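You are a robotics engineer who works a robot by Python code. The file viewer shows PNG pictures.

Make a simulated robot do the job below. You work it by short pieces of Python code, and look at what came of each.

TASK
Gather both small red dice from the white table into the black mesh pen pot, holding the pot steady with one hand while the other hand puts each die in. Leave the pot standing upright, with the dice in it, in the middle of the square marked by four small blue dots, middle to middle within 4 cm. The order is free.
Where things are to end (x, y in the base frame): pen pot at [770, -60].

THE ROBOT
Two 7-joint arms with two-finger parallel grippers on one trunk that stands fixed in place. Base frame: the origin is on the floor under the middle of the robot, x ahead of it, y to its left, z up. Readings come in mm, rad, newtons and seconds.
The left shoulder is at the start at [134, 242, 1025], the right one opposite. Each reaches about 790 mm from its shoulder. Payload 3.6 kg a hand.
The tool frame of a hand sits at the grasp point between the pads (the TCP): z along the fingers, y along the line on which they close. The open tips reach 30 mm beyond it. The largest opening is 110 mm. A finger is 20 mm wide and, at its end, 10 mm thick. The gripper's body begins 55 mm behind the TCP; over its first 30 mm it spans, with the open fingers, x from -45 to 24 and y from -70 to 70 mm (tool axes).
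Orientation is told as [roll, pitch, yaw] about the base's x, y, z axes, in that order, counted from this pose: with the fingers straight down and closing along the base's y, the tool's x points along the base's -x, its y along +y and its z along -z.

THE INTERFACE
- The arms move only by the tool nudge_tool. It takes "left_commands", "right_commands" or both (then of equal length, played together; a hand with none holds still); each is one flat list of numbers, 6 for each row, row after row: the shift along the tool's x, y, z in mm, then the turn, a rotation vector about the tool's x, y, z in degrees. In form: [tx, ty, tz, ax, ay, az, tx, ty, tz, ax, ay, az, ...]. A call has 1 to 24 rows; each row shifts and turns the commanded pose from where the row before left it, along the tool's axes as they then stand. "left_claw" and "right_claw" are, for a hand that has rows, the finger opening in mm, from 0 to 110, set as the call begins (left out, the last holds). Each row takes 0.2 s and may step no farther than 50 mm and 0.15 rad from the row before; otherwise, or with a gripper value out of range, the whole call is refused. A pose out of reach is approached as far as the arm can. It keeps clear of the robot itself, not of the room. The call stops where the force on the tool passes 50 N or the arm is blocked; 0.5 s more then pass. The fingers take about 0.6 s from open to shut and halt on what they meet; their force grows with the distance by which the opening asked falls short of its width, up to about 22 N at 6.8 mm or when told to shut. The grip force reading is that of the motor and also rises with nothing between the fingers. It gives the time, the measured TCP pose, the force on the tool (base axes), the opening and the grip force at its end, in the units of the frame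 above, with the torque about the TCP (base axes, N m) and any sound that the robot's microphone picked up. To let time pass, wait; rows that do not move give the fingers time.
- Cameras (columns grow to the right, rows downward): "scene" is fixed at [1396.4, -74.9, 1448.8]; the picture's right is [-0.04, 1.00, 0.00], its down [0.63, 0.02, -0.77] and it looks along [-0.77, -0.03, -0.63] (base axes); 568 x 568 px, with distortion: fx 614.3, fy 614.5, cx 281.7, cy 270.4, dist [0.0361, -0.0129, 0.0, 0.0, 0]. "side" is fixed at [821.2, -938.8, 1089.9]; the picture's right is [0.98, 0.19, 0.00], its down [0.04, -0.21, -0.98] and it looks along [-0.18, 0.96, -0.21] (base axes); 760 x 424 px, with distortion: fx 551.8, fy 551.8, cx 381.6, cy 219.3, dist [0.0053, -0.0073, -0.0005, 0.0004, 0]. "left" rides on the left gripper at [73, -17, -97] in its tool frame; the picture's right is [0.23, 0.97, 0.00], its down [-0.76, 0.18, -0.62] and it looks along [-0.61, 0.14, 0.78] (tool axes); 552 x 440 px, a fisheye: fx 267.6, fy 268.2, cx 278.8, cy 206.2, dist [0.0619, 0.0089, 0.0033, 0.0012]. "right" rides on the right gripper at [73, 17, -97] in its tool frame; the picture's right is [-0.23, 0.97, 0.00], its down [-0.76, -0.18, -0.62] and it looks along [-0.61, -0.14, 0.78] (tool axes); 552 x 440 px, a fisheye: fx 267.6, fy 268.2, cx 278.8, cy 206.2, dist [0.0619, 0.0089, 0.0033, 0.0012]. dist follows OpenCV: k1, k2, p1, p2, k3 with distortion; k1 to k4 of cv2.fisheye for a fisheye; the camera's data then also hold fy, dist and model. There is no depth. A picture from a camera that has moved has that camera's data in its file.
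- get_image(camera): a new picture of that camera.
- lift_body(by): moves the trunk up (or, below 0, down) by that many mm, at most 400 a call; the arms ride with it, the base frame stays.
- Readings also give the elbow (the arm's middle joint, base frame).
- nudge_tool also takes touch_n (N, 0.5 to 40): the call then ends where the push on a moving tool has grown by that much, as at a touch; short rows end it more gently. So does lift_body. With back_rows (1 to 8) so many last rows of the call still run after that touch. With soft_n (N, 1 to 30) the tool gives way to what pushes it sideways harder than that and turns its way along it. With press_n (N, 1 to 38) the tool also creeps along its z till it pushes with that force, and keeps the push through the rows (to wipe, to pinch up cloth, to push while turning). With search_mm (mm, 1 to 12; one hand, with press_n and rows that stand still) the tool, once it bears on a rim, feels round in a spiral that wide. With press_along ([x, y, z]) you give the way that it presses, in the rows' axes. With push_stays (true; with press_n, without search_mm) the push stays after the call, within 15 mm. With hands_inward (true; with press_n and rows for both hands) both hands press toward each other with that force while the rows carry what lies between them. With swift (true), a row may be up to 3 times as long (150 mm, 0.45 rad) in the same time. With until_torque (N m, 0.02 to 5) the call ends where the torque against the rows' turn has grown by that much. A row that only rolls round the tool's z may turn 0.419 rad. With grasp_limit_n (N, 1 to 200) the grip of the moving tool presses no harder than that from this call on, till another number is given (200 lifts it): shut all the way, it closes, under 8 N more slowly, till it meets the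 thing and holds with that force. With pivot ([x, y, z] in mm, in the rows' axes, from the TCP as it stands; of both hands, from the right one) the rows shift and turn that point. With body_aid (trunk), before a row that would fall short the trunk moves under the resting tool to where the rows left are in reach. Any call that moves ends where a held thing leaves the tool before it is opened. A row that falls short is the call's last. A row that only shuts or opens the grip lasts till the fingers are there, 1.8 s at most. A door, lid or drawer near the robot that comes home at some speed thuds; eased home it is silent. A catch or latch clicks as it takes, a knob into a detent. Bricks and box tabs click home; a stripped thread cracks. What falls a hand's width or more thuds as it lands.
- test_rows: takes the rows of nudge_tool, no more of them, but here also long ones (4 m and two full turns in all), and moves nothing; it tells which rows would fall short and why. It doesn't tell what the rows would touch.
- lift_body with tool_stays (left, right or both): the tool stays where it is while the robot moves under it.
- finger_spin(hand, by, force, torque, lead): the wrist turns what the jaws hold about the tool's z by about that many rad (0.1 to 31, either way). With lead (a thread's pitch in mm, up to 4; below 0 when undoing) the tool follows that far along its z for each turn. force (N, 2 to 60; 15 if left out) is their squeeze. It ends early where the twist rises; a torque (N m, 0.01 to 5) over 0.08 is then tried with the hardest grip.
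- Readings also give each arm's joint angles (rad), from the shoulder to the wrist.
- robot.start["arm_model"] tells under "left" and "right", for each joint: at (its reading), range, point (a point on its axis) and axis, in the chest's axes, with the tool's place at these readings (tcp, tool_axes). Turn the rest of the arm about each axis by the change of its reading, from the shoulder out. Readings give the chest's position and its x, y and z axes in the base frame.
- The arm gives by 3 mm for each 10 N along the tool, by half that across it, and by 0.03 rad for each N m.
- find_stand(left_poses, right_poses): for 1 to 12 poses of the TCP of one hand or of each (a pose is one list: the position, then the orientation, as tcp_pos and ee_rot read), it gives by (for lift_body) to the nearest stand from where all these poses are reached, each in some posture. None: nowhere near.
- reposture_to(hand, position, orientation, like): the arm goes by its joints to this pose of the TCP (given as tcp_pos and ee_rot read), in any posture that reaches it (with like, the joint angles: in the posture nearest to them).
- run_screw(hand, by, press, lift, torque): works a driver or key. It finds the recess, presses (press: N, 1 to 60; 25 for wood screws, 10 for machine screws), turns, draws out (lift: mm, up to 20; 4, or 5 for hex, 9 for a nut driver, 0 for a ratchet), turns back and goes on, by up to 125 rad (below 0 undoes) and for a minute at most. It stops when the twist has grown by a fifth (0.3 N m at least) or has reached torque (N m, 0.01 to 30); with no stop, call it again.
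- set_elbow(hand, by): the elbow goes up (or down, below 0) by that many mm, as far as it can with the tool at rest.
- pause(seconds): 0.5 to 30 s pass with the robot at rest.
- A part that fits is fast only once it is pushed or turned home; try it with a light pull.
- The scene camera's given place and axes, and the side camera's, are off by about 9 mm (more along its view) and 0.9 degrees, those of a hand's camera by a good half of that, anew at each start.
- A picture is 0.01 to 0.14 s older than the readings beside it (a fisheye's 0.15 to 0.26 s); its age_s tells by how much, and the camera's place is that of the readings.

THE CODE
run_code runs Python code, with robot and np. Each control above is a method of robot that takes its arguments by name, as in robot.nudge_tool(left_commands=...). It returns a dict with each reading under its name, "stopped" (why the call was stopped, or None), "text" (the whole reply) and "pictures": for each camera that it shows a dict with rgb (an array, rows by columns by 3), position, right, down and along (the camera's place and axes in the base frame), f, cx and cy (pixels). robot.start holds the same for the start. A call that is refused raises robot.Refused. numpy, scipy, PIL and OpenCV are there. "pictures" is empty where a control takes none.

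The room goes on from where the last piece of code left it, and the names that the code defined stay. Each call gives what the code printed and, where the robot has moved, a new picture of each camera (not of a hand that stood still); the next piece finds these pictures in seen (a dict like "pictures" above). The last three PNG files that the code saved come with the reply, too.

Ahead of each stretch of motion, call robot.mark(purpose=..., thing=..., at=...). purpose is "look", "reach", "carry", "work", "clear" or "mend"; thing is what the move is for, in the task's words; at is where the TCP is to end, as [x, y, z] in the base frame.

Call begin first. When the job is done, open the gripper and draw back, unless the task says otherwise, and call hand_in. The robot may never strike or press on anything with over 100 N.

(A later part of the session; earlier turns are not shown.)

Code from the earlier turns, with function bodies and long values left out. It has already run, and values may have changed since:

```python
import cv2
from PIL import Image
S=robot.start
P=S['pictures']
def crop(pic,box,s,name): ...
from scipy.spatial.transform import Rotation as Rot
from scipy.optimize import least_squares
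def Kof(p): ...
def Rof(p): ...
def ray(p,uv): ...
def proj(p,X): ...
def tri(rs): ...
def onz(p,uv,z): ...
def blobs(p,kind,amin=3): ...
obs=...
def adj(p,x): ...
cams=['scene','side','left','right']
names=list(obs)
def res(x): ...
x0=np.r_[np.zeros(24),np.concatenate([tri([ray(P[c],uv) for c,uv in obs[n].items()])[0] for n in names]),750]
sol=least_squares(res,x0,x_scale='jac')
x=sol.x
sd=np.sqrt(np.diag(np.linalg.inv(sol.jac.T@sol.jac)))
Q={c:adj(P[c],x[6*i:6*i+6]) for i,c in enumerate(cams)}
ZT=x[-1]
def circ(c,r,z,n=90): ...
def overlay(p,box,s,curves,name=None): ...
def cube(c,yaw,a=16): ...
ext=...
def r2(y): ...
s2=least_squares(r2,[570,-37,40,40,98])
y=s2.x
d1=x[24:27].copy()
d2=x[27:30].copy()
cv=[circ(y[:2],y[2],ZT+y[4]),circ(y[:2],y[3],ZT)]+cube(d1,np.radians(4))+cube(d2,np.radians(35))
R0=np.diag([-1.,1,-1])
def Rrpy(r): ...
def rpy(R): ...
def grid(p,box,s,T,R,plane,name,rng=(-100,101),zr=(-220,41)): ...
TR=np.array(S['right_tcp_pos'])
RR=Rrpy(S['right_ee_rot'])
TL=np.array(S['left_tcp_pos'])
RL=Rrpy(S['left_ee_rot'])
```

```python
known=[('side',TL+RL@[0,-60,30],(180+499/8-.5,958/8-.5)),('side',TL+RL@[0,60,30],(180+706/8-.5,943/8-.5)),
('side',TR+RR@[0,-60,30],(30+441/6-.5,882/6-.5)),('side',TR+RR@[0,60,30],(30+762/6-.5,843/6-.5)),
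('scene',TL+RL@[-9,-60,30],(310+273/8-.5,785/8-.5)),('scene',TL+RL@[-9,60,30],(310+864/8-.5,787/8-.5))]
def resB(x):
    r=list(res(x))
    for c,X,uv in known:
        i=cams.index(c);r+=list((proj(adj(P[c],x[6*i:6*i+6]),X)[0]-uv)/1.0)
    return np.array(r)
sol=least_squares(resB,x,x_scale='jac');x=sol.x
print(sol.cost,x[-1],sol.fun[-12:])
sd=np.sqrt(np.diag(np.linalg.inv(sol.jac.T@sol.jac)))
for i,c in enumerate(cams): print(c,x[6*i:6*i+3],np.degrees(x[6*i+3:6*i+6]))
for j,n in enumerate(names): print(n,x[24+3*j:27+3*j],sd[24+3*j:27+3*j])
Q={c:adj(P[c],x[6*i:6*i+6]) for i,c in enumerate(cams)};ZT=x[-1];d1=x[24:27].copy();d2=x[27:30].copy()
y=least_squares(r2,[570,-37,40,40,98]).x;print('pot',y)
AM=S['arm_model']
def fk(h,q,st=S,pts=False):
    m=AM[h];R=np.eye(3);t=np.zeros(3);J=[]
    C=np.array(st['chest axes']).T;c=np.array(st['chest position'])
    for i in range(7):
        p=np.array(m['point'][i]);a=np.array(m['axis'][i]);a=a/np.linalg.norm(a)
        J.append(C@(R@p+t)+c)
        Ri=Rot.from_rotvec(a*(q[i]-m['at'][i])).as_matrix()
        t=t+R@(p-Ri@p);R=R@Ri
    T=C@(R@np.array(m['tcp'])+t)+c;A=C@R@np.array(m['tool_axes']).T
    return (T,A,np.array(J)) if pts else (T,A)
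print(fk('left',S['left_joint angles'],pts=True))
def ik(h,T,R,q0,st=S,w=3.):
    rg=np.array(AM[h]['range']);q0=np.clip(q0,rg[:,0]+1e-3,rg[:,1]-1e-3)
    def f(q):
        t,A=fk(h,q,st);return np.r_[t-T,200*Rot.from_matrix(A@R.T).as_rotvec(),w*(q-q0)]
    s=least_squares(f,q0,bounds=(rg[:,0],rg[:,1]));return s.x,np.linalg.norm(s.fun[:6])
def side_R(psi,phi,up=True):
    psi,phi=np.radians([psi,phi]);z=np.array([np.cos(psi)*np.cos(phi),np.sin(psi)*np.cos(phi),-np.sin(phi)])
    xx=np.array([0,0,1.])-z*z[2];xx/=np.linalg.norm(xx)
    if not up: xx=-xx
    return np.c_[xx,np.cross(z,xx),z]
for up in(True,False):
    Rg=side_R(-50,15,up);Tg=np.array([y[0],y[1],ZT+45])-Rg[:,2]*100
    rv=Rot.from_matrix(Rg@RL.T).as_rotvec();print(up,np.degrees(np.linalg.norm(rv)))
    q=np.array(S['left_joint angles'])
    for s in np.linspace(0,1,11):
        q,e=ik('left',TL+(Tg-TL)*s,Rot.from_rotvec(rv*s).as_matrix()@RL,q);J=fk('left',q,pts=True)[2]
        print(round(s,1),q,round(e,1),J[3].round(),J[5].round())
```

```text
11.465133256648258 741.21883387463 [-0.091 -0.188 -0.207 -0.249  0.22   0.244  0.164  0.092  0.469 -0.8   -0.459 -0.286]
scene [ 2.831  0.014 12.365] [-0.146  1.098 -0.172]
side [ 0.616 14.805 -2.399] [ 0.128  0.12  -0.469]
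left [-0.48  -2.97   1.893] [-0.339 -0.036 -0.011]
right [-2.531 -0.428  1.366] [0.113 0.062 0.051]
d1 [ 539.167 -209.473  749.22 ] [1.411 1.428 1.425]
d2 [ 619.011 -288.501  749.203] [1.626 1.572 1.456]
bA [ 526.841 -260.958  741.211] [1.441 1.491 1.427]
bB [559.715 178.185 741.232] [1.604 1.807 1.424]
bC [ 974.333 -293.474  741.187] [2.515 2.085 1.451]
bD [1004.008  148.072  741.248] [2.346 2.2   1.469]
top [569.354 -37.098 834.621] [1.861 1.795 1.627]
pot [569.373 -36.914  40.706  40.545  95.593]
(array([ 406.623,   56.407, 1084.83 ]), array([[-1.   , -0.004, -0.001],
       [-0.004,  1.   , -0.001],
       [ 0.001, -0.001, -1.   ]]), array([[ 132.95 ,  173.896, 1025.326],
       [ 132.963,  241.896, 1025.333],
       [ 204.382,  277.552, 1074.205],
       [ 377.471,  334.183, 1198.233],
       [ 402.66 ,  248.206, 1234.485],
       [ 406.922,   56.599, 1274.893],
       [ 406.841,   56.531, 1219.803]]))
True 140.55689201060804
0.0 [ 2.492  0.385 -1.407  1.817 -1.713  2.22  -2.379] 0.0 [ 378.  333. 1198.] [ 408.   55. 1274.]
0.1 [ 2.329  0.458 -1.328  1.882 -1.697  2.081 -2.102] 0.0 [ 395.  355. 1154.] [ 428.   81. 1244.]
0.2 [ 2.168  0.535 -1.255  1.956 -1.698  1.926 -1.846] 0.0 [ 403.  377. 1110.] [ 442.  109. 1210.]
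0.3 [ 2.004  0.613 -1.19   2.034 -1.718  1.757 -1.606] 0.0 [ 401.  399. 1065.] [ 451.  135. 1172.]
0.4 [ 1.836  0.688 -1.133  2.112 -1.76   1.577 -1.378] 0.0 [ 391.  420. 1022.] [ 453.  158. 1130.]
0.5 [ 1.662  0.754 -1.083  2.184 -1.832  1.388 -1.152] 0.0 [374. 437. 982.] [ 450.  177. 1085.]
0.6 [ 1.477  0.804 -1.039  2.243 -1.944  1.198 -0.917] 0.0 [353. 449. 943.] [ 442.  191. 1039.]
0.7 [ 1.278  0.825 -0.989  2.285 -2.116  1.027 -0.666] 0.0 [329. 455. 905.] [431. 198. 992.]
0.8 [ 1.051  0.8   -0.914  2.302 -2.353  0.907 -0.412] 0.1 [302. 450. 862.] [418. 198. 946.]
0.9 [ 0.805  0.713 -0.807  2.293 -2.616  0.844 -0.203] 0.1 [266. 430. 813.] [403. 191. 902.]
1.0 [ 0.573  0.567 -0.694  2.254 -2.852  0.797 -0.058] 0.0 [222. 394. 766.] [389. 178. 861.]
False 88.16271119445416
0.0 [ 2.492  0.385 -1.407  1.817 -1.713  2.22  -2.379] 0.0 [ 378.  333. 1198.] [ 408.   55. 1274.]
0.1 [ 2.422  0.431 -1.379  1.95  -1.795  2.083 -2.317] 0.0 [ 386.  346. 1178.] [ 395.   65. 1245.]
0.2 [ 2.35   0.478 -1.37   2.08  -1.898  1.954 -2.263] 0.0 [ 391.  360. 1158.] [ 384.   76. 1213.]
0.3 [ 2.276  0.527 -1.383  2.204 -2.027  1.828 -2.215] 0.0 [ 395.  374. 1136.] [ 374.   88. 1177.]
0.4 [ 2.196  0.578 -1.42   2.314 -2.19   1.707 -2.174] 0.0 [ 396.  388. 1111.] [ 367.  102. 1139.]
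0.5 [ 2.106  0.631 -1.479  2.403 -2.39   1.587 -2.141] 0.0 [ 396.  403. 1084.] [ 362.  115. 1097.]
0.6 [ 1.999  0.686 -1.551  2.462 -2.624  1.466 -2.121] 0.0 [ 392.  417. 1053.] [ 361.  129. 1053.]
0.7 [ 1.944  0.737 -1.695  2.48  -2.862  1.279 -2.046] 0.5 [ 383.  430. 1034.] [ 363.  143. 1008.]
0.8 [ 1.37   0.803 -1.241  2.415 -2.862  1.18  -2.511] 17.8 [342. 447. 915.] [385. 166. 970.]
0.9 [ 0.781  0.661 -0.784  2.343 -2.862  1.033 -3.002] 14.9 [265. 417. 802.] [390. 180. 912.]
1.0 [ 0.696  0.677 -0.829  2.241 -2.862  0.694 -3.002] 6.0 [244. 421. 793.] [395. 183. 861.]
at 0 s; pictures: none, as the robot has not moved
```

```python
print('ruler end top',tri([ray(Q['side'],(263,218)),ray(Q['left'],(528,65))]))
print('ruler end bot',tri([ray(Q['side'],(263,231)),ray(Q['left'],(515,62))]))
print('clamp head',tri([ray(Q['side'],(312,226)),ray(Q['left'],(474,130))]))
print('clamp low',tri([ray(Q['side'],(276,251)),ray(Q['left'],(456,69))]))
print('small box corner',tri([ray(Q['side'],(328,214)),ray(Q['scene'],(528,234))]))
from scipy.spatial.transform import Slerp
def rows_from(poses):
    out=[]
    for (T0,R0_),(T1,R1) in zip(poses[:-1],poses[1:]):
        t=R0_.T@(T1-T0);r=Rot.from_matrix(R0_.T@R1).as_rotvec()
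        assert np.linalg.norm(t)<=50 and np.linalg.norm(r)<=.15,(t,r)
        out+=[*map(float,t),*map(float,np.degrees(r))]
    return out
def prof(n,a=2):
    v=np.ones(n)
    for i in range(min(a,n//2)): v[i]=v[-1-i]=(i+1)/(a+1)
    return np.r_[0,np.cumsum(v)/v.sum()]
def bez(ctrl,s):
    c=np.array(ctrl,float)
    def ev(u):
        p=c.copy()
        while len(p)>1: p=p[:-1]*(1-u)+p[1:]*u
        return p[0]
    us=np.linspace(0,1,300);pts=np.array([ev(u) for u in us]);L=np.r_[0,np.cumsum(np.linalg.norm(np.diff(pts,axis=0),axis=1))]
    if L[-1]<1e-6: return [c[0] for _ in s]
    return [ev(np.interp(k*L[-1],L,us)) for k in s]
def path(ctrl,Ra,Rb,n,a=2,r0=0,r1=1):
    s=prof(n,a);rv=Rot.from_matrix(Rb@Ra.T).as_rotvec()
    return [(T,Rot.from_rotvec(rv*np.clip((k-r0)/(r1-r0),0,1)).as_matrix()@Ra) for T,k in zip(bez(ctrl,s),s)]
pot=y[:2].copy()
for psi,phi in[(-50,15),(-60,15),(-60,20),(-45,20)]:
    Rg=side_R(psi,phi);Tg=np.array([*pot,ZT+50])-Rg[:,2]*10;Tp=Tg-Rg[:,2]*110+[0,0,30]
    pl=path([TL,(TL+Tp)/2+[30,20,30],Tp],RL,Rg,20)
    r=robot.test_rows(left_commands=rows_from(pl));print(psi,phi,Tp,r)
    q=np.array(S['left_joint angles'])
    for T,R in pl: q,e=ik('left',T,R,q)
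    for T in(Tp,Tg,Tg+[200,-22,0],Tg+[200,-22,30]-Rg[:,2]*100):
        q,e=ik('left',T,Rg,q);J=fk('left',q,pts=True)[2];print('   ',q,round(e,1),J[3].round(),J[5].round())
```

```text
ruler end top (array([242.78 , 460.213, 773.169]), [0.5, 0.5])
ruler end bot (array([242.745, 461.38 , 737.237]), [1.7, 1.7])
clamp head (array([393.812, 422.138, 765.933]), [0.6, 0.6])
clamp low (array([310.79 , 365.99 , 708.718]), [2.6, 2.6])
small box corner (array([460.689, 340.421, 816.248]), [0.4, 0.4])
-50 15 [494.867  51.879 852.277] {'stopped': None, 'text': 'every row is in reach', 'every row is in reach': '', 'pictures': {}}
    [ 0.638  0.651 -0.678  2.38  -2.862  0.9    0.032] 0.0 [234. 416. 786.] [377. 193. 901.]
    [ 0.689  0.295 -0.738  1.954 -2.862  0.794 -0.191] 0.1 [261. 314. 749.] [445. 111. 843.]
    [ 1.164 -0.063 -0.528  0.913 -2.138  0.651 -1.022] 0.3 [381. 207. 837.] [645.  89. 843.]
    [ 0.985  0.192 -0.491  1.527 -2.417  0.916 -0.686] 0.1 [343. 288. 797.] [583. 163. 899.]
-60 15 [511.418  63.468 852.277] {'stopped': None, 'text': 'every row is in reach', 'every row is in reach': '', 'pictures': {}}
    [ 0.831  0.82  -0.794  2.247 -2.355  0.636 -0.139] 0.0 [261. 456. 836.] [420. 222. 901.]
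    [ 0.907  0.469 -0.941  1.88  -2.475  0.59  -0.212] 0.0 [306. 362. 793.] [473. 130. 843.]
    [ 1.283 -0.063 -0.55   0.688 -1.804  0.819 -1.444] 0.5 [401. 207. 867.] [672. 108. 843.]
    [ 1.118  0.258 -0.561  1.32  -2.     0.951 -1.03 ] 0.1 [368. 306. 828.] [625. 192. 899.]
-60 20 [512.992  60.741 862.261] {'stopped': None, 'text': 'every row is in reach', 'every row is in reach': '', 'pictures': {}}
    [ 0.954  0.827 -0.85   2.266 -2.403  0.772 -0.069] 0.0 [282. 457. 853.] [424. 215. 927.]
    [ 0.982  0.483 -0.992  1.897 -2.54   0.698 -0.135] 0.0 [321. 365. 807.] [475. 126. 860.]
    [ 1.321 -0.042 -0.636  0.707 -1.884  0.832 -1.293] 0.5 [407. 212. 876.] [675. 104. 860.]
    [ 1.196  0.289 -0.642  1.327 -2.063  0.993 -0.911] 0.1 [381. 314. 847.] [628. 185. 924.]
-45 20 [489.638  42.821 862.261] {'stopped': None, 'text': 'left hand would fall short: row 18, 19, 20 (row 18: joint 5 at its end (1 is at the shoulder); short by 3.0 mm and 0.035 rad; another posture of the arm reaches the last pose; with body_aid the robot looks for a place from which the rows are in reach)', 'left hand would fall short': 'row 18, 19, 20 (row 18: joint 5 at its end (1 is at the shoulder); short by 3.0 mm and 0.035 rad; another posture of the arm reaches the last pose; with body_aid the robot looks for a place from which the rows are in reach)', 'pictures': {}}
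    [ 0.604  0.504 -0.55   2.407 -2.862  1.184 -0.168] 18.5 [234. 379. 762.] [378. 187. 924.]
    [ 0.619  0.181 -0.602  1.955 -2.862  0.969 -0.396] 18.5 [246. 282. 736.] [450. 112. 851.]
    [ 1.147 -0.089 -0.511  0.99  -2.504  0.713 -0.716] 0.2 [377. 200. 833.] [636.  74. 860.]
    [ 0.998  0.152 -0.503  1.601 -2.708  1.059 -0.494] 0.1 [347. 275. 798.] [570. 141. 924.]
at 0 s; pictures: scene, side
```

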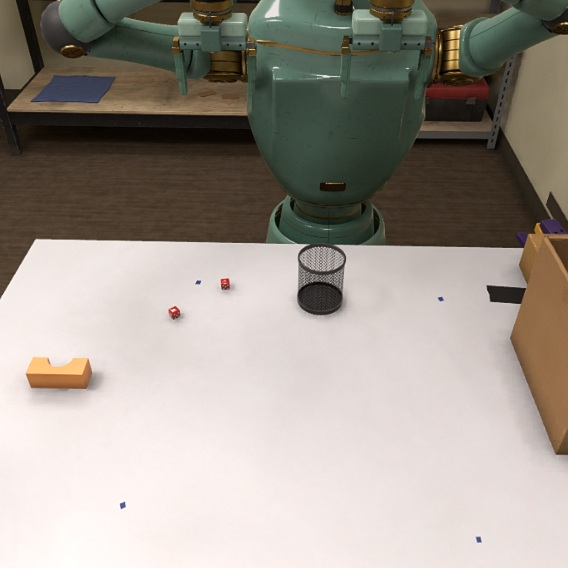

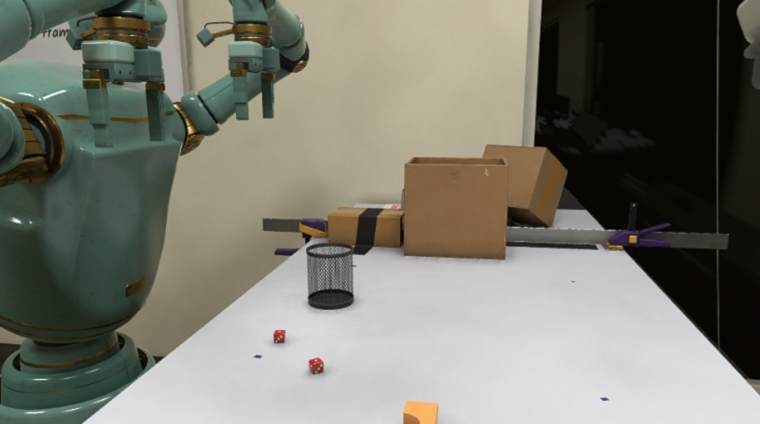

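```python
goal=np.array([769.,-59.])
for psi,phi,psi2 in[(-70,15,-55),(-75,15,-55),(-80,15,-55),(-80,18,-55),(-85,15,-55)]:
    Rg=side_R(psi,phi);Tg=np.array([*pot,ZT+50])-Rg[:,2]*10;Tp=Tg-Rg[:,2]*100+[0,0,40]
    Re=side_R(psi2,phi);Te=np.array([*goal,ZT+50])-Re[:,2]*10
    pl=path([TL,(TL+Tp)/2+[20,20,30],Tp],RL,Rg,20)
    r=robot.test_rows(left_commands=rows_from(pl));print(psi,phi,Tp,r['text'])
    q=np.array(S['left_joint angles'])
    for T,R in pl: q,e=ik('left',T,R,q)
    last=(Tp,Rg)
    for T,R in((Tp,Rg),(Tg,Rg),(Te,Re),(Te+[0,0,40]-Re[:,2]*110,Re)):
        for T_,R_ in path([last[0],T],last[1],R,8): q,e=ik('left',T_,R_,q)
        last=(T,R)
        J=fk('left',q,pts=True)[2];print('   ',q,round(e,1),J[3].round(),J[5].round())
# right arm
def down_R(yaw): return Rrpy([0,0,np.radians(yaw)])
q=np.array(S['right_joint angles']);last=(TR,RR)
for T,R in[(d1+[0,0,90],down_R(5)),(d1+[0,0,25],down_R(5)),(np.array([*pot,ZT+150]),down_R(15)),(np.array([*pot,ZT+50]),down_R(15)),(d2+[0,0,90],down_R(35)),(d2+[0,0,25],down_R(35)),(np.array([*pot,ZT+150]),down_R(15))]:
    for T_,R_ in path([last[0],T],last[1],R,8): q,e=ik('right',T_,R_,q)
    last=(T,R);J=fk('right',q,pts=True)[2];print(T.round(),q,round(e,1),J[3].round(),J[5].round())
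```

```text
-70 15 [533.033  62.93  859.689] every row is in reach
    [ 1.054  0.855 -0.942  2.071 -1.737  0.572 -0.622] 0.0 [294. 462. 871.] [470. 235. 909.]
    [ 1.064  0.532 -1.073  1.777 -1.898  0.502 -0.624] 0.0 [333. 378. 826.] [503. 145. 843.]
    [ 1.311  0.052 -0.889  0.817 -1.566  0.543 -1.181] 0.0 [404. 235. 868.] [658.  99. 843.]
    [ 1.268  0.488 -0.957  1.488 -1.901  0.577 -0.55 ] 0.0 [375. 367. 870.] [597. 186. 911.]
-75 15 [541.873  65.717 859.689] every row is in reach
    [ 1.094  0.836 -0.945  1.975 -1.498  0.66  -0.909] 0.0 [303. 457. 874.] [494. 243. 909.]
    [ 1.101  0.529 -1.086  1.715 -1.642  0.558 -0.9  ] 0.0 [340. 377. 833.] [519. 150. 843.]
    [ 1.323  0.061 -0.927  0.817 -1.518  0.524 -1.182] 0.0 [405. 238. 870.] [658.  99. 843.]
    [ 1.303  0.509 -1.017  1.488 -1.862  0.531 -0.523] 0.0 [378. 372. 879.] [597. 186. 911.]
-80 15 [550.923  67.723 859.689] every row is in reach
    [ 1.13   0.801 -0.943  1.872 -1.357  0.787 -1.13 ] 0.0 [313. 450. 875.] [519. 249. 909.]
    [ 1.123  0.512 -1.078  1.647 -1.48   0.663 -1.126] 0.0 [346. 372. 836.] [536. 153. 843.]
    [ 1.335  0.069 -0.962  0.817 -1.473  0.507 -1.185] 0.0 [407. 240. 873.] [658.  99. 843.]
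    [ 1.339  0.527 -1.077  1.488 -1.822  0.486 -0.499] 0.0 [380. 376. 888.] [597. 186. 911.]
-80 18 [551.207  66.113 865.211] every row is in reach
    [ 1.178  0.804 -0.963  1.887 -1.436  0.817 -1.039] 0.0 [320. 450. 884.] [520. 244. 924.]
    [ 1.155  0.516 -1.098  1.662 -1.568  0.687 -1.03 ] 0.0 [352. 373. 843.] [536. 150. 853.]
    [ 1.362  0.076 -0.996  0.827 -1.576  0.529 -1.058] 0.0 [410. 241. 879.] [660.  97. 853.]
    [ 1.364  0.516 -1.064  1.491 -1.91   0.578 -0.447] 0.0 [385. 374. 893.] [600. 183. 927.]
-85 15 [560.113  68.933 859.689] every row is in reach
    [ 1.176  0.762 -0.954  1.761 -1.271  0.924 -1.308] 0.0 [326. 440. 878.] [544. 252. 909.]
    [ 1.15   0.489 -1.075  1.573 -1.376  0.781 -1.304] 0.0 [353. 366. 840.] [552. 156. 843.]
    [ 1.344  0.076 -0.991  0.817 -1.435  0.492 -1.189] 0.0 [408. 241. 875.] [658.  99. 843.]
    [ 1.373  0.541 -1.131  1.488 -1.786  0.446 -0.478] 0.0 [383. 380. 896.] [597. 186. 911.]
[ 539. -209.  839.] [ 1.862  0.799 -1.514  1.852 -2.228  1.965 -2.82 ] 0.0 [ 371. -445. 1019.] [ 539. -210. 1029.]
[ 539. -209.  774.] [ 1.722  0.791 -1.538  1.832 -2.29   1.832 -2.764] 0.0 [ 369. -443.  985.] [ 539. -210.  964.]
[569. -37. 891.] [ 1.981  0.263 -1.511  1.465 -2.182  2.042 -2.88 ] 0.0 [ 440. -295. 1053.] [ 569.  -37. 1081.]
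[569. -37. 791.] [ 1.784  0.266 -1.554  1.472 -2.277  1.878 -2.797] 0.0 [ 440. -296.  991.] [569. -37. 981.]
[ 619. -289.  839.] [ 2.539  0.596 -2.566  1.756 -1.606  1.021 -3.002] 58.6 [ 361. -404. 1166.] [ 561. -260. 1013.]
[ 619. -289.  774.] [ 2.382  0.578 -2.566  1.683 -1.628  0.937 -3.002] 47.5 [ 383. -399. 1130.] [ 570. -265.  954.]
[569. -37. 891.] [ 2.377  0.173 -2.08   1.465 -1.458  1.488 -2.757] 0.0 [ 416. -270. 1157.] [ 569.  -37. 1081.]
at 0 s; pictures: scene, side
```

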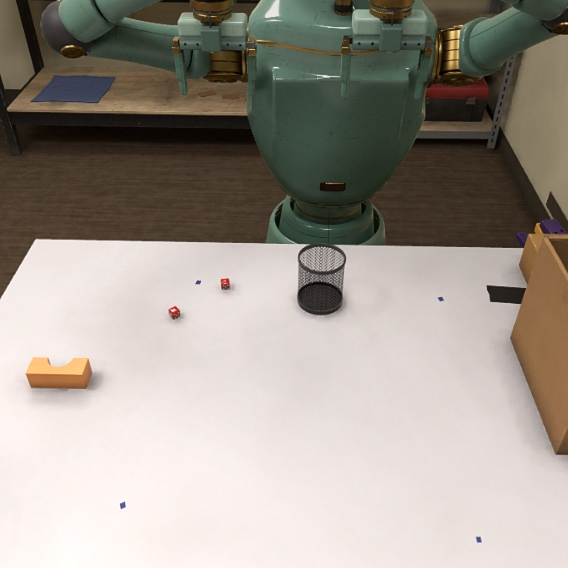

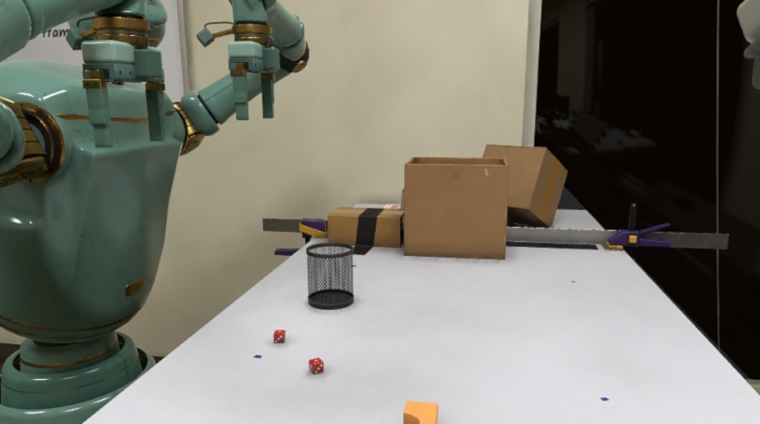

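```python
st=S
def pose(h): return np.array(st[h+'_tcp_pos'],float),Rrpy(st[h+'_ee_rot'])
def go(h,pl,claw=None,**kw):
    global st
    a={h+'_commands':rows_from(pl)}
    if claw is not None: a[h+'_claw']=claw
    r=robot.nudge_tool(**a,**kw);st={**st,**r};print(r['text']);return r
Rg=side_R(-75,15);Tg=np.array([*pot,ZT+50])-Rg[:,2]*10;Tp=Tg-Rg[:,2]*90+[0,0,55]
robot.mark(purpose='reach',thing='black mesh pen pot',at=[float(v) for v in Tg])
r=go('left',path([TL,(TL+Tp)/2+[25,15,25],Tp],RL,Rg,19))
print(Tp,rpy(Rg))
```

```text
time_s: 4.7
left_tcp_pos: [545.6, 57.2, 873.0]
left_ee_rot: [-0.006, 1.307, 1.829]
left_force: [-0.4, -0.1, 0.0]
left_ft_torque: [0.02, 0.01, 0.01]
left_gripper_width: 110.0
left_grip_force: 0.0
left_joint angles: [1.112, 0.808, -0.923, 1.986, -1.567, 0.688, -0.834]
left_elbow: [308.1, 453.3, 876.3]
right_tcp_pos: [344.1, -227.9, 1058.6]
right_ee_rot: [0.0, 0.001, -0.001]
right_force: [0.7, 0.0, 0.1]
right_ft_torque: [0.02, 0.0, -0.01]
right_gripper_width: 110.0
right_grip_force: 0.1
right_joint angles: [2.375, 0.979, -1.18, 2.271, -1.817, 2.531, -2.653]
right_elbow: [298.9, -484.0, 1122.2]
left joints allow a turn about the tool's z of: [2.094, -3.84]
trunk travel left (down, up): [-144.0, 619.0]
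chest position: [114.6, 0.2, 1031.4]
chest axes: [[0.9472, 0.0, -0.3205], [0.0, 1.0, 0.0], [0.3205, 0.0, 0.9472]]
[544.373  56.387 872.101] [0.    1.309 1.833]
at 5 s; pictures: scene, left, side
```

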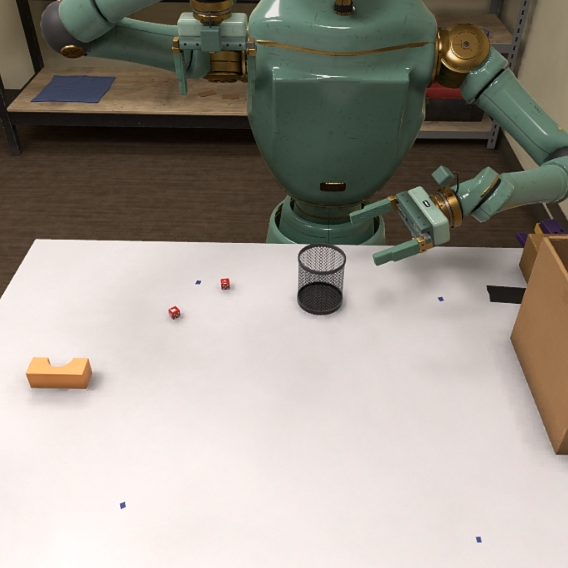

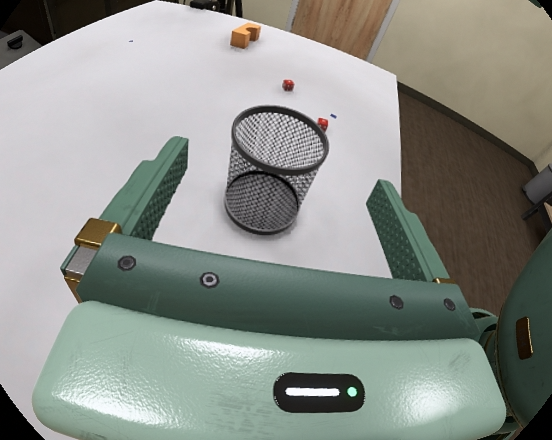

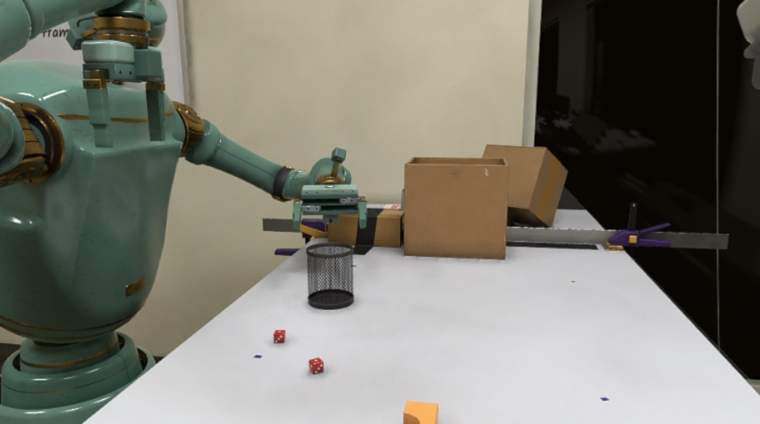

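```python
def cal(c,p):
    i=cams.index(c);M=Rof(p).T@Rof(P[c])
    return adj(p,np.r_[M@x[6*i:6*i+3],M@x[6*i+3:6*i+6]])
seen1=dict(seen)
pL=cal('left',seen['left'])
cv=[circ(y[:2],y[2],ZT+y[4]),circ(y[:2],y[3],ZT)]+cube(d1,np.radians(5),15)+cube(d2,np.radians(35),15)
overlay(pL,(200,70,360,245),6,cv,'a.png')
def finger_lines(T,R,w):
    L=[]
    for s in(1,-1):
        L.append(np.array([[10,s*w/2,-40],[10,s*w/2,30],[-10,s*w/2,30],[-10,s*w/2,-40]])@R.T+T)
        L.append(np.array([[10,s*w/2,30],[10,s*(w/2+10),30],[10,s*(w/2+10),5]])@R.T+T)
    return L
T,R=pose('left')
overlay(pL,(50,90,480,310),3,finger_lines(T,R,110),'b.png')
overlay(cal('side',seen['side']),(250,135,400,320),5,finger_lines(T,R,110)+cv,'c.png')
```

```text
at 5 s; pictures: a.png, b.png, c.png
```

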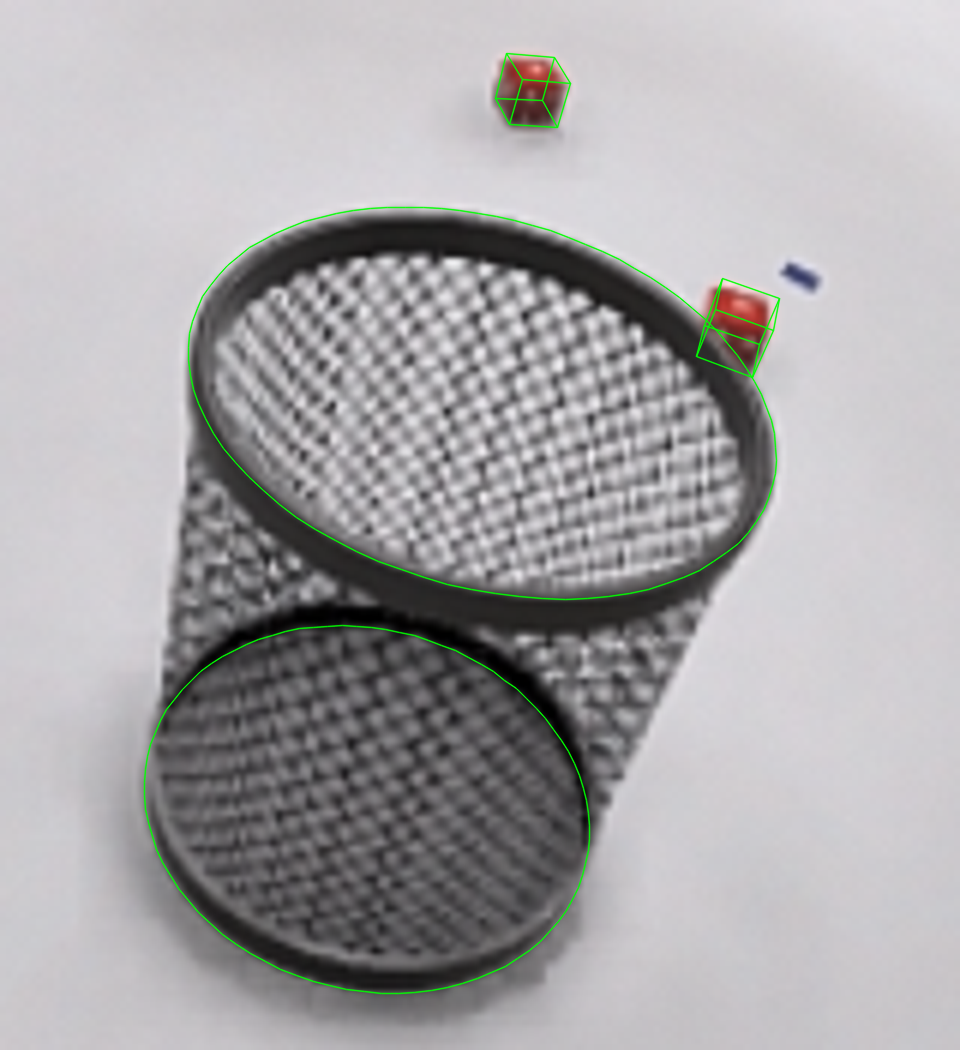

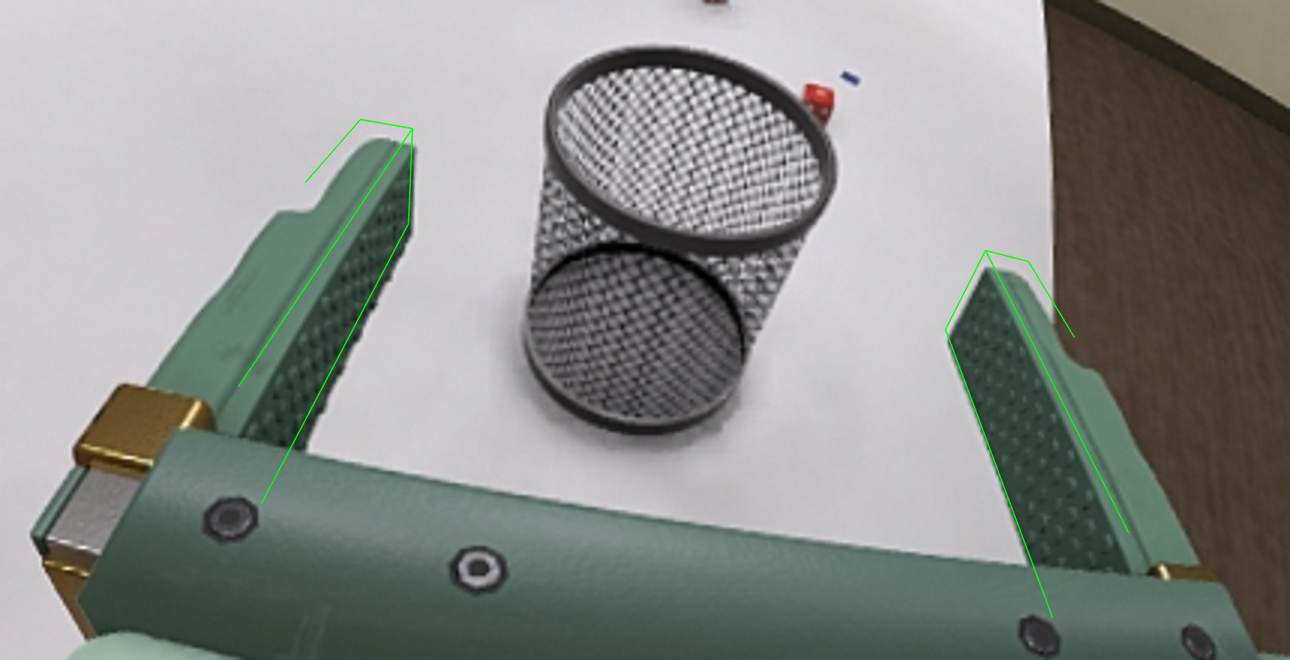

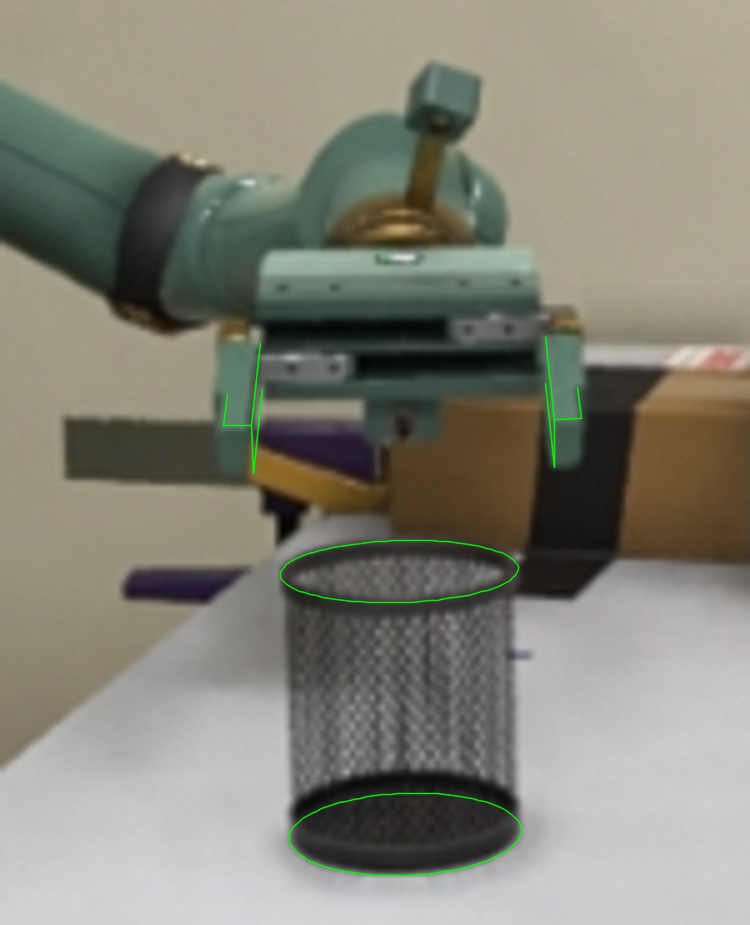

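```python
T,R=pose('left')
robot.mark(purpose='reach',thing='black mesh pen pot',at=[float(v) for v in Tg])
r=go('left',path([T,Tg-Rg[:,2]*45+[0,0,8],Tg],R,Rg,8))
if r['stopped'] is None and np.linalg.norm(pose('left')[0]-Tg)<4:
    p=pose('left');r=go('left',[p,p],claw=0,grasp_limit_n=12)
print(Tg)
```

```text
time_s: 6.8
left_tcp_pos: [564.6, -27.2, 793.5]
left_ee_rot: [-0.007, 1.309, 1.825]
left_force: [-0.2, 0.2, 0.1]
left_ft_torque: [0.01, 0.01, 0.04]
left_gripper_width: 110.0
left_grip_force: 0.1
left_joint angles: [1.073, 0.527, -1.056, 1.733, -1.681, 0.581, -0.892]
left_elbow: [338.3, 377.3, 828.1]
right_tcp_pos: [344.1, -227.9, 1058.6]
right_ee_rot: [0.0, 0.001, -0.001]
right_force: [-0.1, -0.2, 0.3]
right_ft_torque: [0.0, 0.02, 0.0]
right_gripper_width: 110.0
right_grip_force: 0.0
right_joint angles: [2.375, 0.979, -1.18, 2.271, -1.817, 2.531, -2.653]
right_elbow: [298.9, -484.0, 1122.2]
left joints allow a turn about the tool's z of: [2.094, -4.538]
trunk travel left (down, up): [-144.0, 619.0]
chest position: [114.6, 0.2, 1031.4]
chest axes: [[0.9473, 0.0, -0.3205], [0.0, 1.0, 0.0], [0.3205, 0.0, 0.9473]]
time_s: 11.3
left_tcp_pos: [564.6, -27.5, 793.8]
left_ee_rot: [0.007, 1.309, 1.839]
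left_force: [0.2, 0.2, -0.5]
left_mean force: [0.17, 0.12, 0.02]
left_ft_torque: [0.01, -0.01, 0.02]
left_gripper_width: 0.0
left_grip_force: 7.8
left_joint angles: [1.075, 0.527, -1.056, 1.733, -1.684, 0.583, -0.885]
left_elbow: [338.3, 377.3, 828.1]
right_tcp_pos: [344.1, -228.0, 1058.6]
right_ee_rot: [0.0, 0.001, -0.001]
right_force: [0.1, -0.4, 0.0]
right_mean force: [-0.09, -0.14, -0.14]
right_ft_torque: [0.0, -0.03, 0.02]
right_gripper_width: 110.0
right_grip_force: 0.1
right_joint angles: [2.375, 0.979, -1.18, 2.271, -1.817, 2.531, -2.653]
right_elbow: [298.9, -484.0, 1122.2]
left joints allow a turn about the tool's z of: [2.094, -4.538]
trunk travel left (down, up): [-144.0, 619.0]
chest position: [114.6, 0.1, 1031.4]
chest axes: [[0.9472, 0.0, -0.3205], [0.0, 1.0, 0.0001], [0.3205, -0.0001, 0.9472]]
[566.873 -27.584 793.807]
at 11 s; pictures: scene, left, side
```

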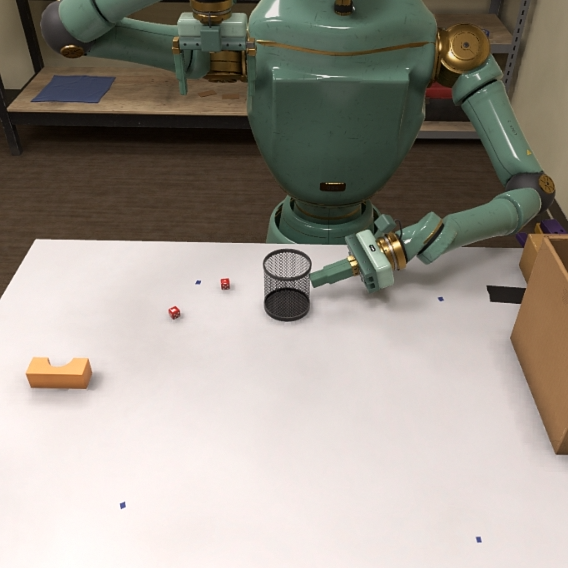

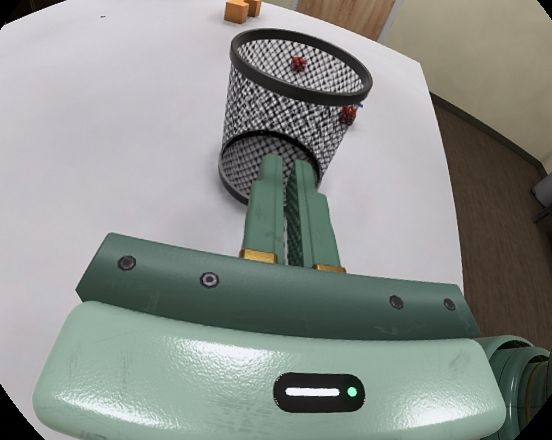

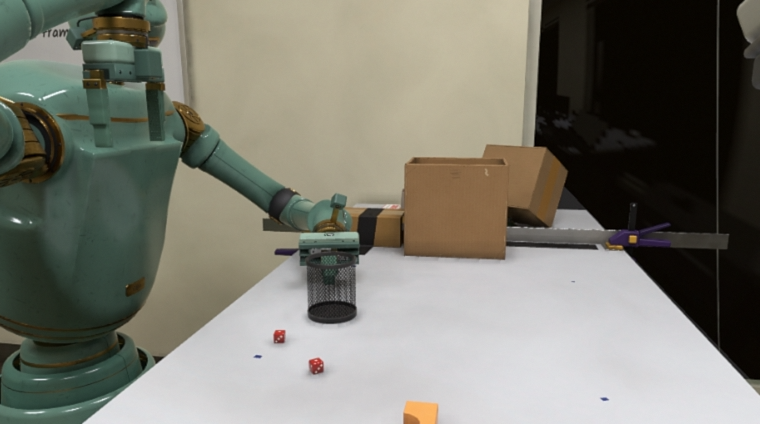

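```python
seen2=dict(seen)
T,R=pose('left')
pL=cal('left',seen['left'])
overlay(pL,(190,10,400,290),4,finger_lines(T,R,0),'a.png')
crop(seen['scene'],(240,210,440,340),6,'b.png')
crop(seen['side'],(270,180,400,335),7,'c.png')
print(r['stopped'],r.keys())
for c in r['pictures']: print(c,np.abs(r['pictures'][c]['rgb'].astype(int)-seen[c]['rgb']).max(),r['pictures'][c]['age_s'])
```

```text
None dict_keys(['stopped', 'text', 'time_s', 'left_tcp_pos', 'left_ee_rot', 'left_force', 'left_mean force', 'left_ft_torque', 'left_gripper_width', 'left_grip_force', 'left_joint angles', 'left_elbow', 'right_tcp_pos', 'right_ee_rot', 'right_force', 'right_mean force', 'right_ft_torque', 'right_gripper_width', 'right_grip_force', 'right_joint angles', 'right_elbow', "left joints allow a turn about the tool's z of", 'trunk travel left (down, up)', 'chest position', 'chest axes', 'pictures'])
at 11 s; pictures: a.png, b.png, c.png
```

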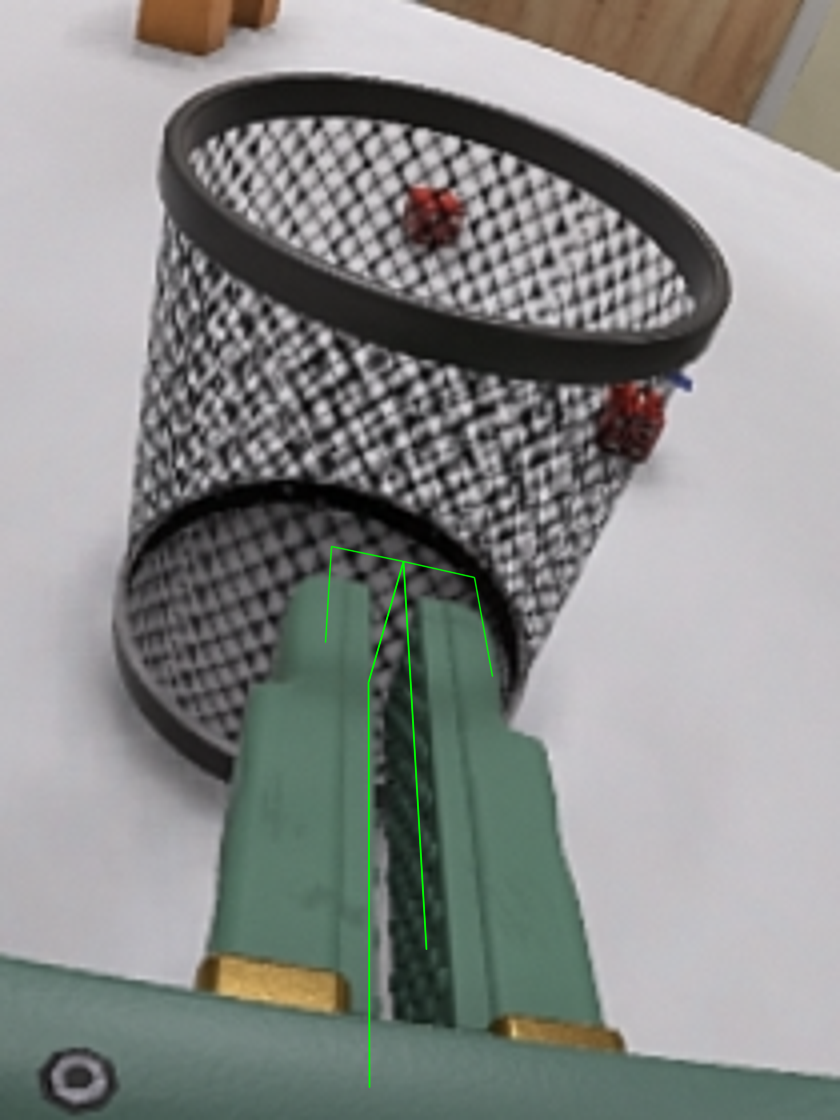

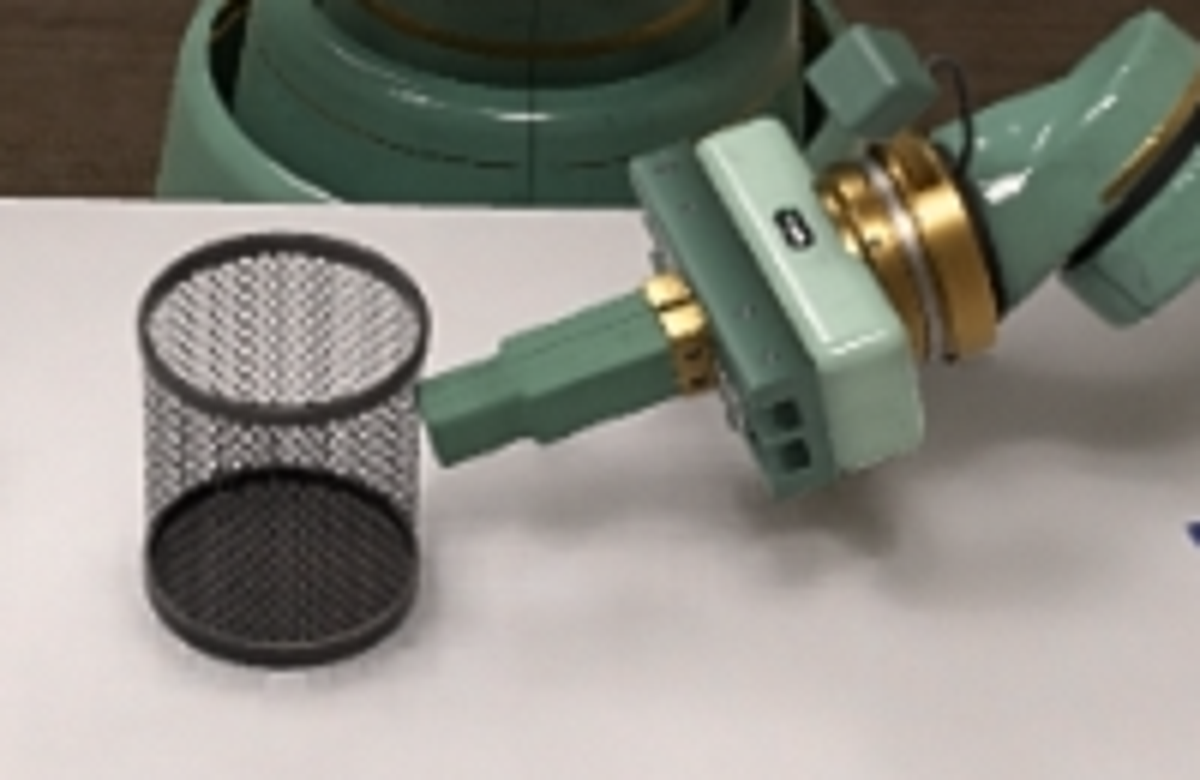

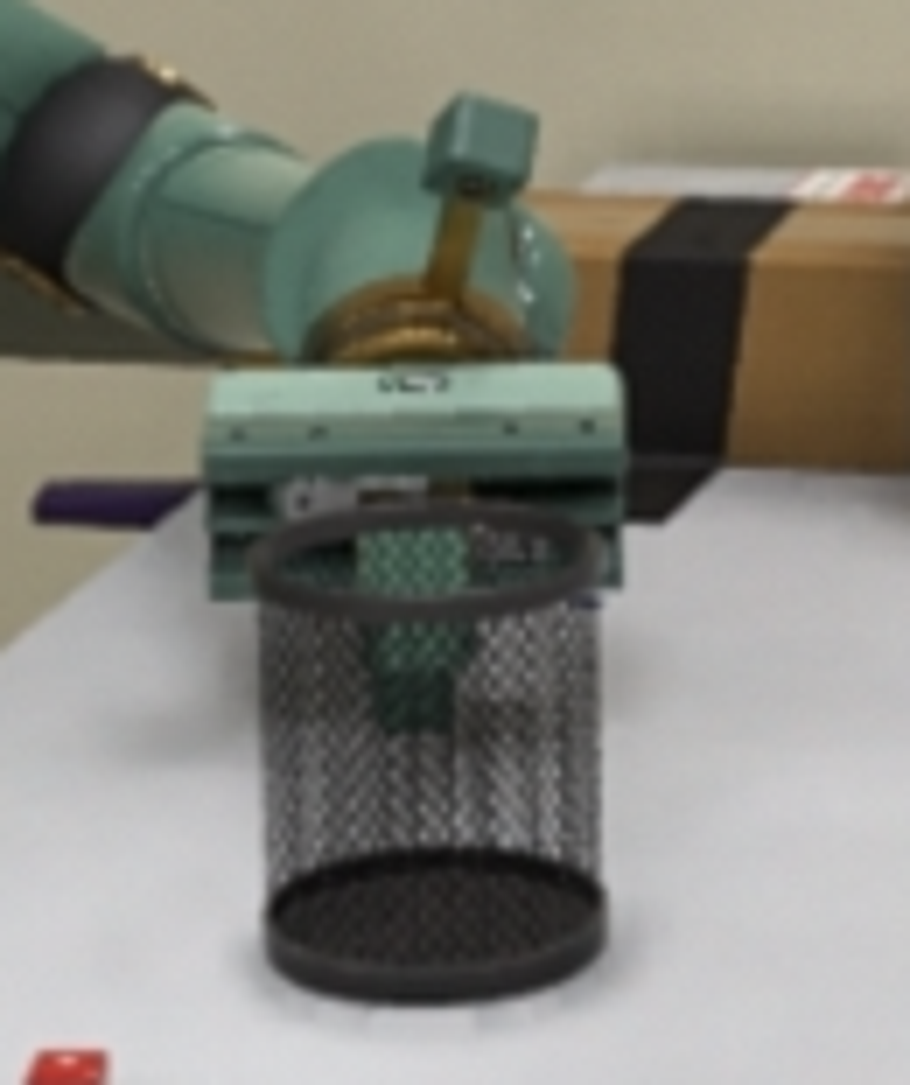

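View /workdir/runs/start0

```text
18M	/workdir/runs/start0
592K	/workdir/runs/start0/a.png
476K	/workdir/runs/start0/b.png
380K	/workdir/runs/start0/c.png
4.0K	/workdir/runs/start0/now.json
8.0M	/workdir/runs/start0/pics
4.0K	/workdir/runs/start0/pics/000_left.json
312K	/workdir/runs/start0/pics/000_left.png
4.0K	/workdir/runs/start0/pics/000_right.json
280K	/workdir/runs/start0/pics/000_right.png
4.0K	/workdir/runs/start0/pics/000_scene.json
368K	/workdir/runs/start0/pics/000_scene.png
4.0K	/workdir/runs/start0/pics/000_side.json
368K	/workdir/runs/start0/pics/000_side.png
4.0K	/workdir/runs/start0/pics/001_left.json
312K	/workdir/runs/start0/pics/001_left.png
4.0K	/workdir/runs/start0/pics/001_right.json
284K	/workdir/runs/start0/pics/001_right.png
4.0K	/workdir/runs/start0/pics/001_scene.json
368K	/workdir/runs/start0/pics/001_scene.png
4.0K	/workdir/runs/start0/pics/001_side.json
368K	/workdir/runs/start0/pics/001_side.png
4.0K	/workdir/runs/start0/pics/006_left.json
308K	/workdir/runs/start0/pics/006_left.png
4.0K	/workdir/runs/start0/pics/006_right.json
280K	/workdir/runs/start0/pics/006_right.png
4.0K	/workdir/runs/start0/pics/006_scene.json
368K	/workdir/runs/start0/pics/006_scene.png
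4.0K	/workdir/runs/start0/pics/006_side.json
368K	/workdir/runs/start0/pics/006_side.png
4.0K	/workdir/runs/start0/pics/012_left.json
312K	/workdir/runs/start0/pics/012_left.png
4.0K	/workdir/runs/start0/pics/012_right.json
284K	/workdir/runs/start0/pics/012_right.png
4.0K	/workdir/runs/start0/pics/012_scene.json
368K	/workdir/runs/start0/pics/012_scene.png
4.0K	/workdir/runs/start0/pics/012_side.json
368K	/workdir/runs/start0/pics/012_side.png
4.0K	/workdir/runs/start0/pics/014_left.json
316K	/workdir/runs/start0/pics/014_left.png
4.0K	/workdir/runs/start0/pics/014_right.json
288K	/workdir/runs/start0/pics/014_right.png
4.0K	/workdir/runs/start0/pics/014_scene.json
376K	/workdir/runs/start0/pics/014_scene.png
4.0K	/workdir/runs/start0/pics/014_side.json
368K	/workdir/runs/start0/pics/014_side.png
4.0K	/workdir/runs/start0/pics/017_left.json
312K	/workdir/runs/start0/pics/017_left.png
4.0K	/workdir/runs/start0/pics/017_right.json
288K	/workdir/runs/start0/pics/017_right.png
4.0K	/workdir/runs/start0/pics/017_scene.json
380K	/workdir/runs/start0/pics/017_scene.png
4.0K	/workdir/runs/start0/pics/017_side.json
368K	/workdir/runs/start0/pics/017_side.png
0	/workdir/runs/start0/printed.txt
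```

```python
def fitpot(ext,pics,c0,free=False):
    QQ={c:cal(c,pics[c]) for c in {e[0] for e in ext}}
    def f(v):
        r=[]
        for c,w,e,val in ext:
            rad={'top':y[2],'bot':y[3],'mid':v[2]}[w];z={'top':y[4]-1,'bot':1,'mid':50}[w]
            uv=proj(QQ[c],circ(v[:2],rad,ZT+z,360))+.5
            r.append({'umin':uv[:,0].min(),'umax':uv[:,0].max(),'vmin':uv[:,1].min(),'vmax':uv[:,1].max()}[e]-val)
        return r+[.01*(v[2]-39)]
    s=least_squares(f,[*c0,39]);print(s.x,s.fun);return s.x
ext2=[('scene','top','umin',240+137/6),('scene','top','umax',240+433/6),('scene','top','vmin',210+231/6),('scene','bot','vmax',210+668/6),('scene','bot','umin',240+142/6),('scene','bot','umax',240+421/6),
('side','top','umin',270+247/7),('side','bot','umin',270+261/7),('side','bot','umax',270+610/7),('side','bot','vmax',180+1003/7),
('left','top','umin',190+160/4),('left','top','umax',190+732/4),('left','top','vmin',10+71/4),('left','bot','umin',190+113/4),('left','mid','umin',190+142/4)]
v=fitpot(ext2,seen2,[583,-97]);pot2=v[:2]
print('pot in tool',R.T@(np.array([*pot2,ZT+45])-T))
cb=tri([ray(Q['scene'],(240+868/6-.5,210+80/6-.5)),ray(Q['side'],(270+481/7-.5,180+147/7-.5))]);print(cb,R.T@(cb[0]-T))
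print({c:seen2[c]['age_s'] for c in seen2})
```

```text
[586.514 -94.537  38.774] [ 0.522 -0.016  0.409 -0.188  0.887  0.391 -0.144 -0.261 -0.817  0.193  0.018  0.244 -2.487 -0.049 -0.    -0.002]
pot in tool [10.91  -3.855 69.984]
(array([560.627,  62.188, 902.333]), [0.5, 0.5]) [  82.18   -19.148 -112.779]
{'scene': 0.029, 'right': 0.191, 'left': 0.224, 'side': 0.052}
at 11 s; pictures: none, as the robot has not moved
```

```python
Rg=side_R(-75,12);Tg=np.array([*pot2,ZT+54])
robot.mark(purpose='mend',thing='black mesh pen pot',at=[float(v) for v in Tg])
p=pose('left');r=go('left',[p,p],claw=110,grasp_limit_n=200)
if st['left_gripper_width']>105:
    T,R=pose('left');r=go('left',path([T,Tg],R,Rg,6))
print(Tg,rpy(Rg))
```

```text
time_s: 12.6
left_tcp_pos: [564.9, -27.7, 793.4]
left_ee_rot: [0.013, 1.308, 1.844]
left_force: [0.7, 0.4, -0.3]
left_mean force: [0.33, -0.24, 0.08]
left_ft_torque: [0.0, 0.02, 0.01]
left_gripper_width: 110.0
left_grip_force: 0.0
left_joint angles: [1.077, 0.525, -1.056, 1.73, -1.682, 0.585, -0.887]
left_elbow: [336.9, 377.7, 828.5]
right_tcp_pos: [344.2, -228.0, 1058.5]
right_ee_rot: [0.0, 0.001, -0.001]
right_force: [-1.3, -0.2, 0.0]
right_mean force: [-0.14, 0.2, 0.2]
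right_ft_torque: [-0.01, -0.01, 0.0]
right_gripper_width: 110.0
right_grip_force: 0.0
right_joint angles: [2.375, 0.979, -1.18, 2.271, -1.817, 2.531, -2.653]
right_elbow: [298.9, -484.0, 1122.2]
left joints allow a turn about the tool's z of: [2.094, -4.538]
trunk travel left (down, up): [-144.0, 619.0]
chest position: [114.7, 0.1, 1031.4]
chest axes: [[0.9472, 0.0, -0.3206], [0.0, 1.0, 0.0001], [0.3206, -0.0001, 0.9472]]
time_s: 14.3
left_tcp_pos: [587.3, -93.1, 795.8]
left_ee_rot: [-0.033, 1.361, 1.802]
left_force: [0.4, -0.3, -0.2]
left_ft_torque: [0.0, 0.02, 0.01]
left_gripper_width: 110.0
left_grip_force: 0.1
left_joint angles: [1.115, 0.314, -1.073, 1.538, -1.686, 0.538, -0.927]
left_elbow: [361.9, 314.6, 819.3]
right_tcp_pos: [344.1, -227.9, 1058.6]
right_ee_rot: [0.0, 0.001, -0.001]
right_force: [-0.2, -0.3, -0.3]
right_ft_torque: [-0.02, 0.02, 0.02]
right_gripper_width: 110.0
right_grip_force: 0.0
right_joint angles: [2.375, 0.979, -1.18, 2.271, -1.817, 2.531, -2.653]
right_elbow: [298.9, -484.0, 1122.2]
left joints allow a turn about the tool's z of: [2.094, -4.363]
trunk travel left (down, up): [-144.0, 619.0]
chest position: [114.6, 0.2, 1031.4]
chest axes: [[0.9473, 0.0, -0.3205], [0.0, 1.0, 0.0], [0.3205, 0.0, 0.9473]]
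[586.514 -94.537 795.219] [0.    1.361 1.833]
at 14 s; pictures: scene, left, side
```

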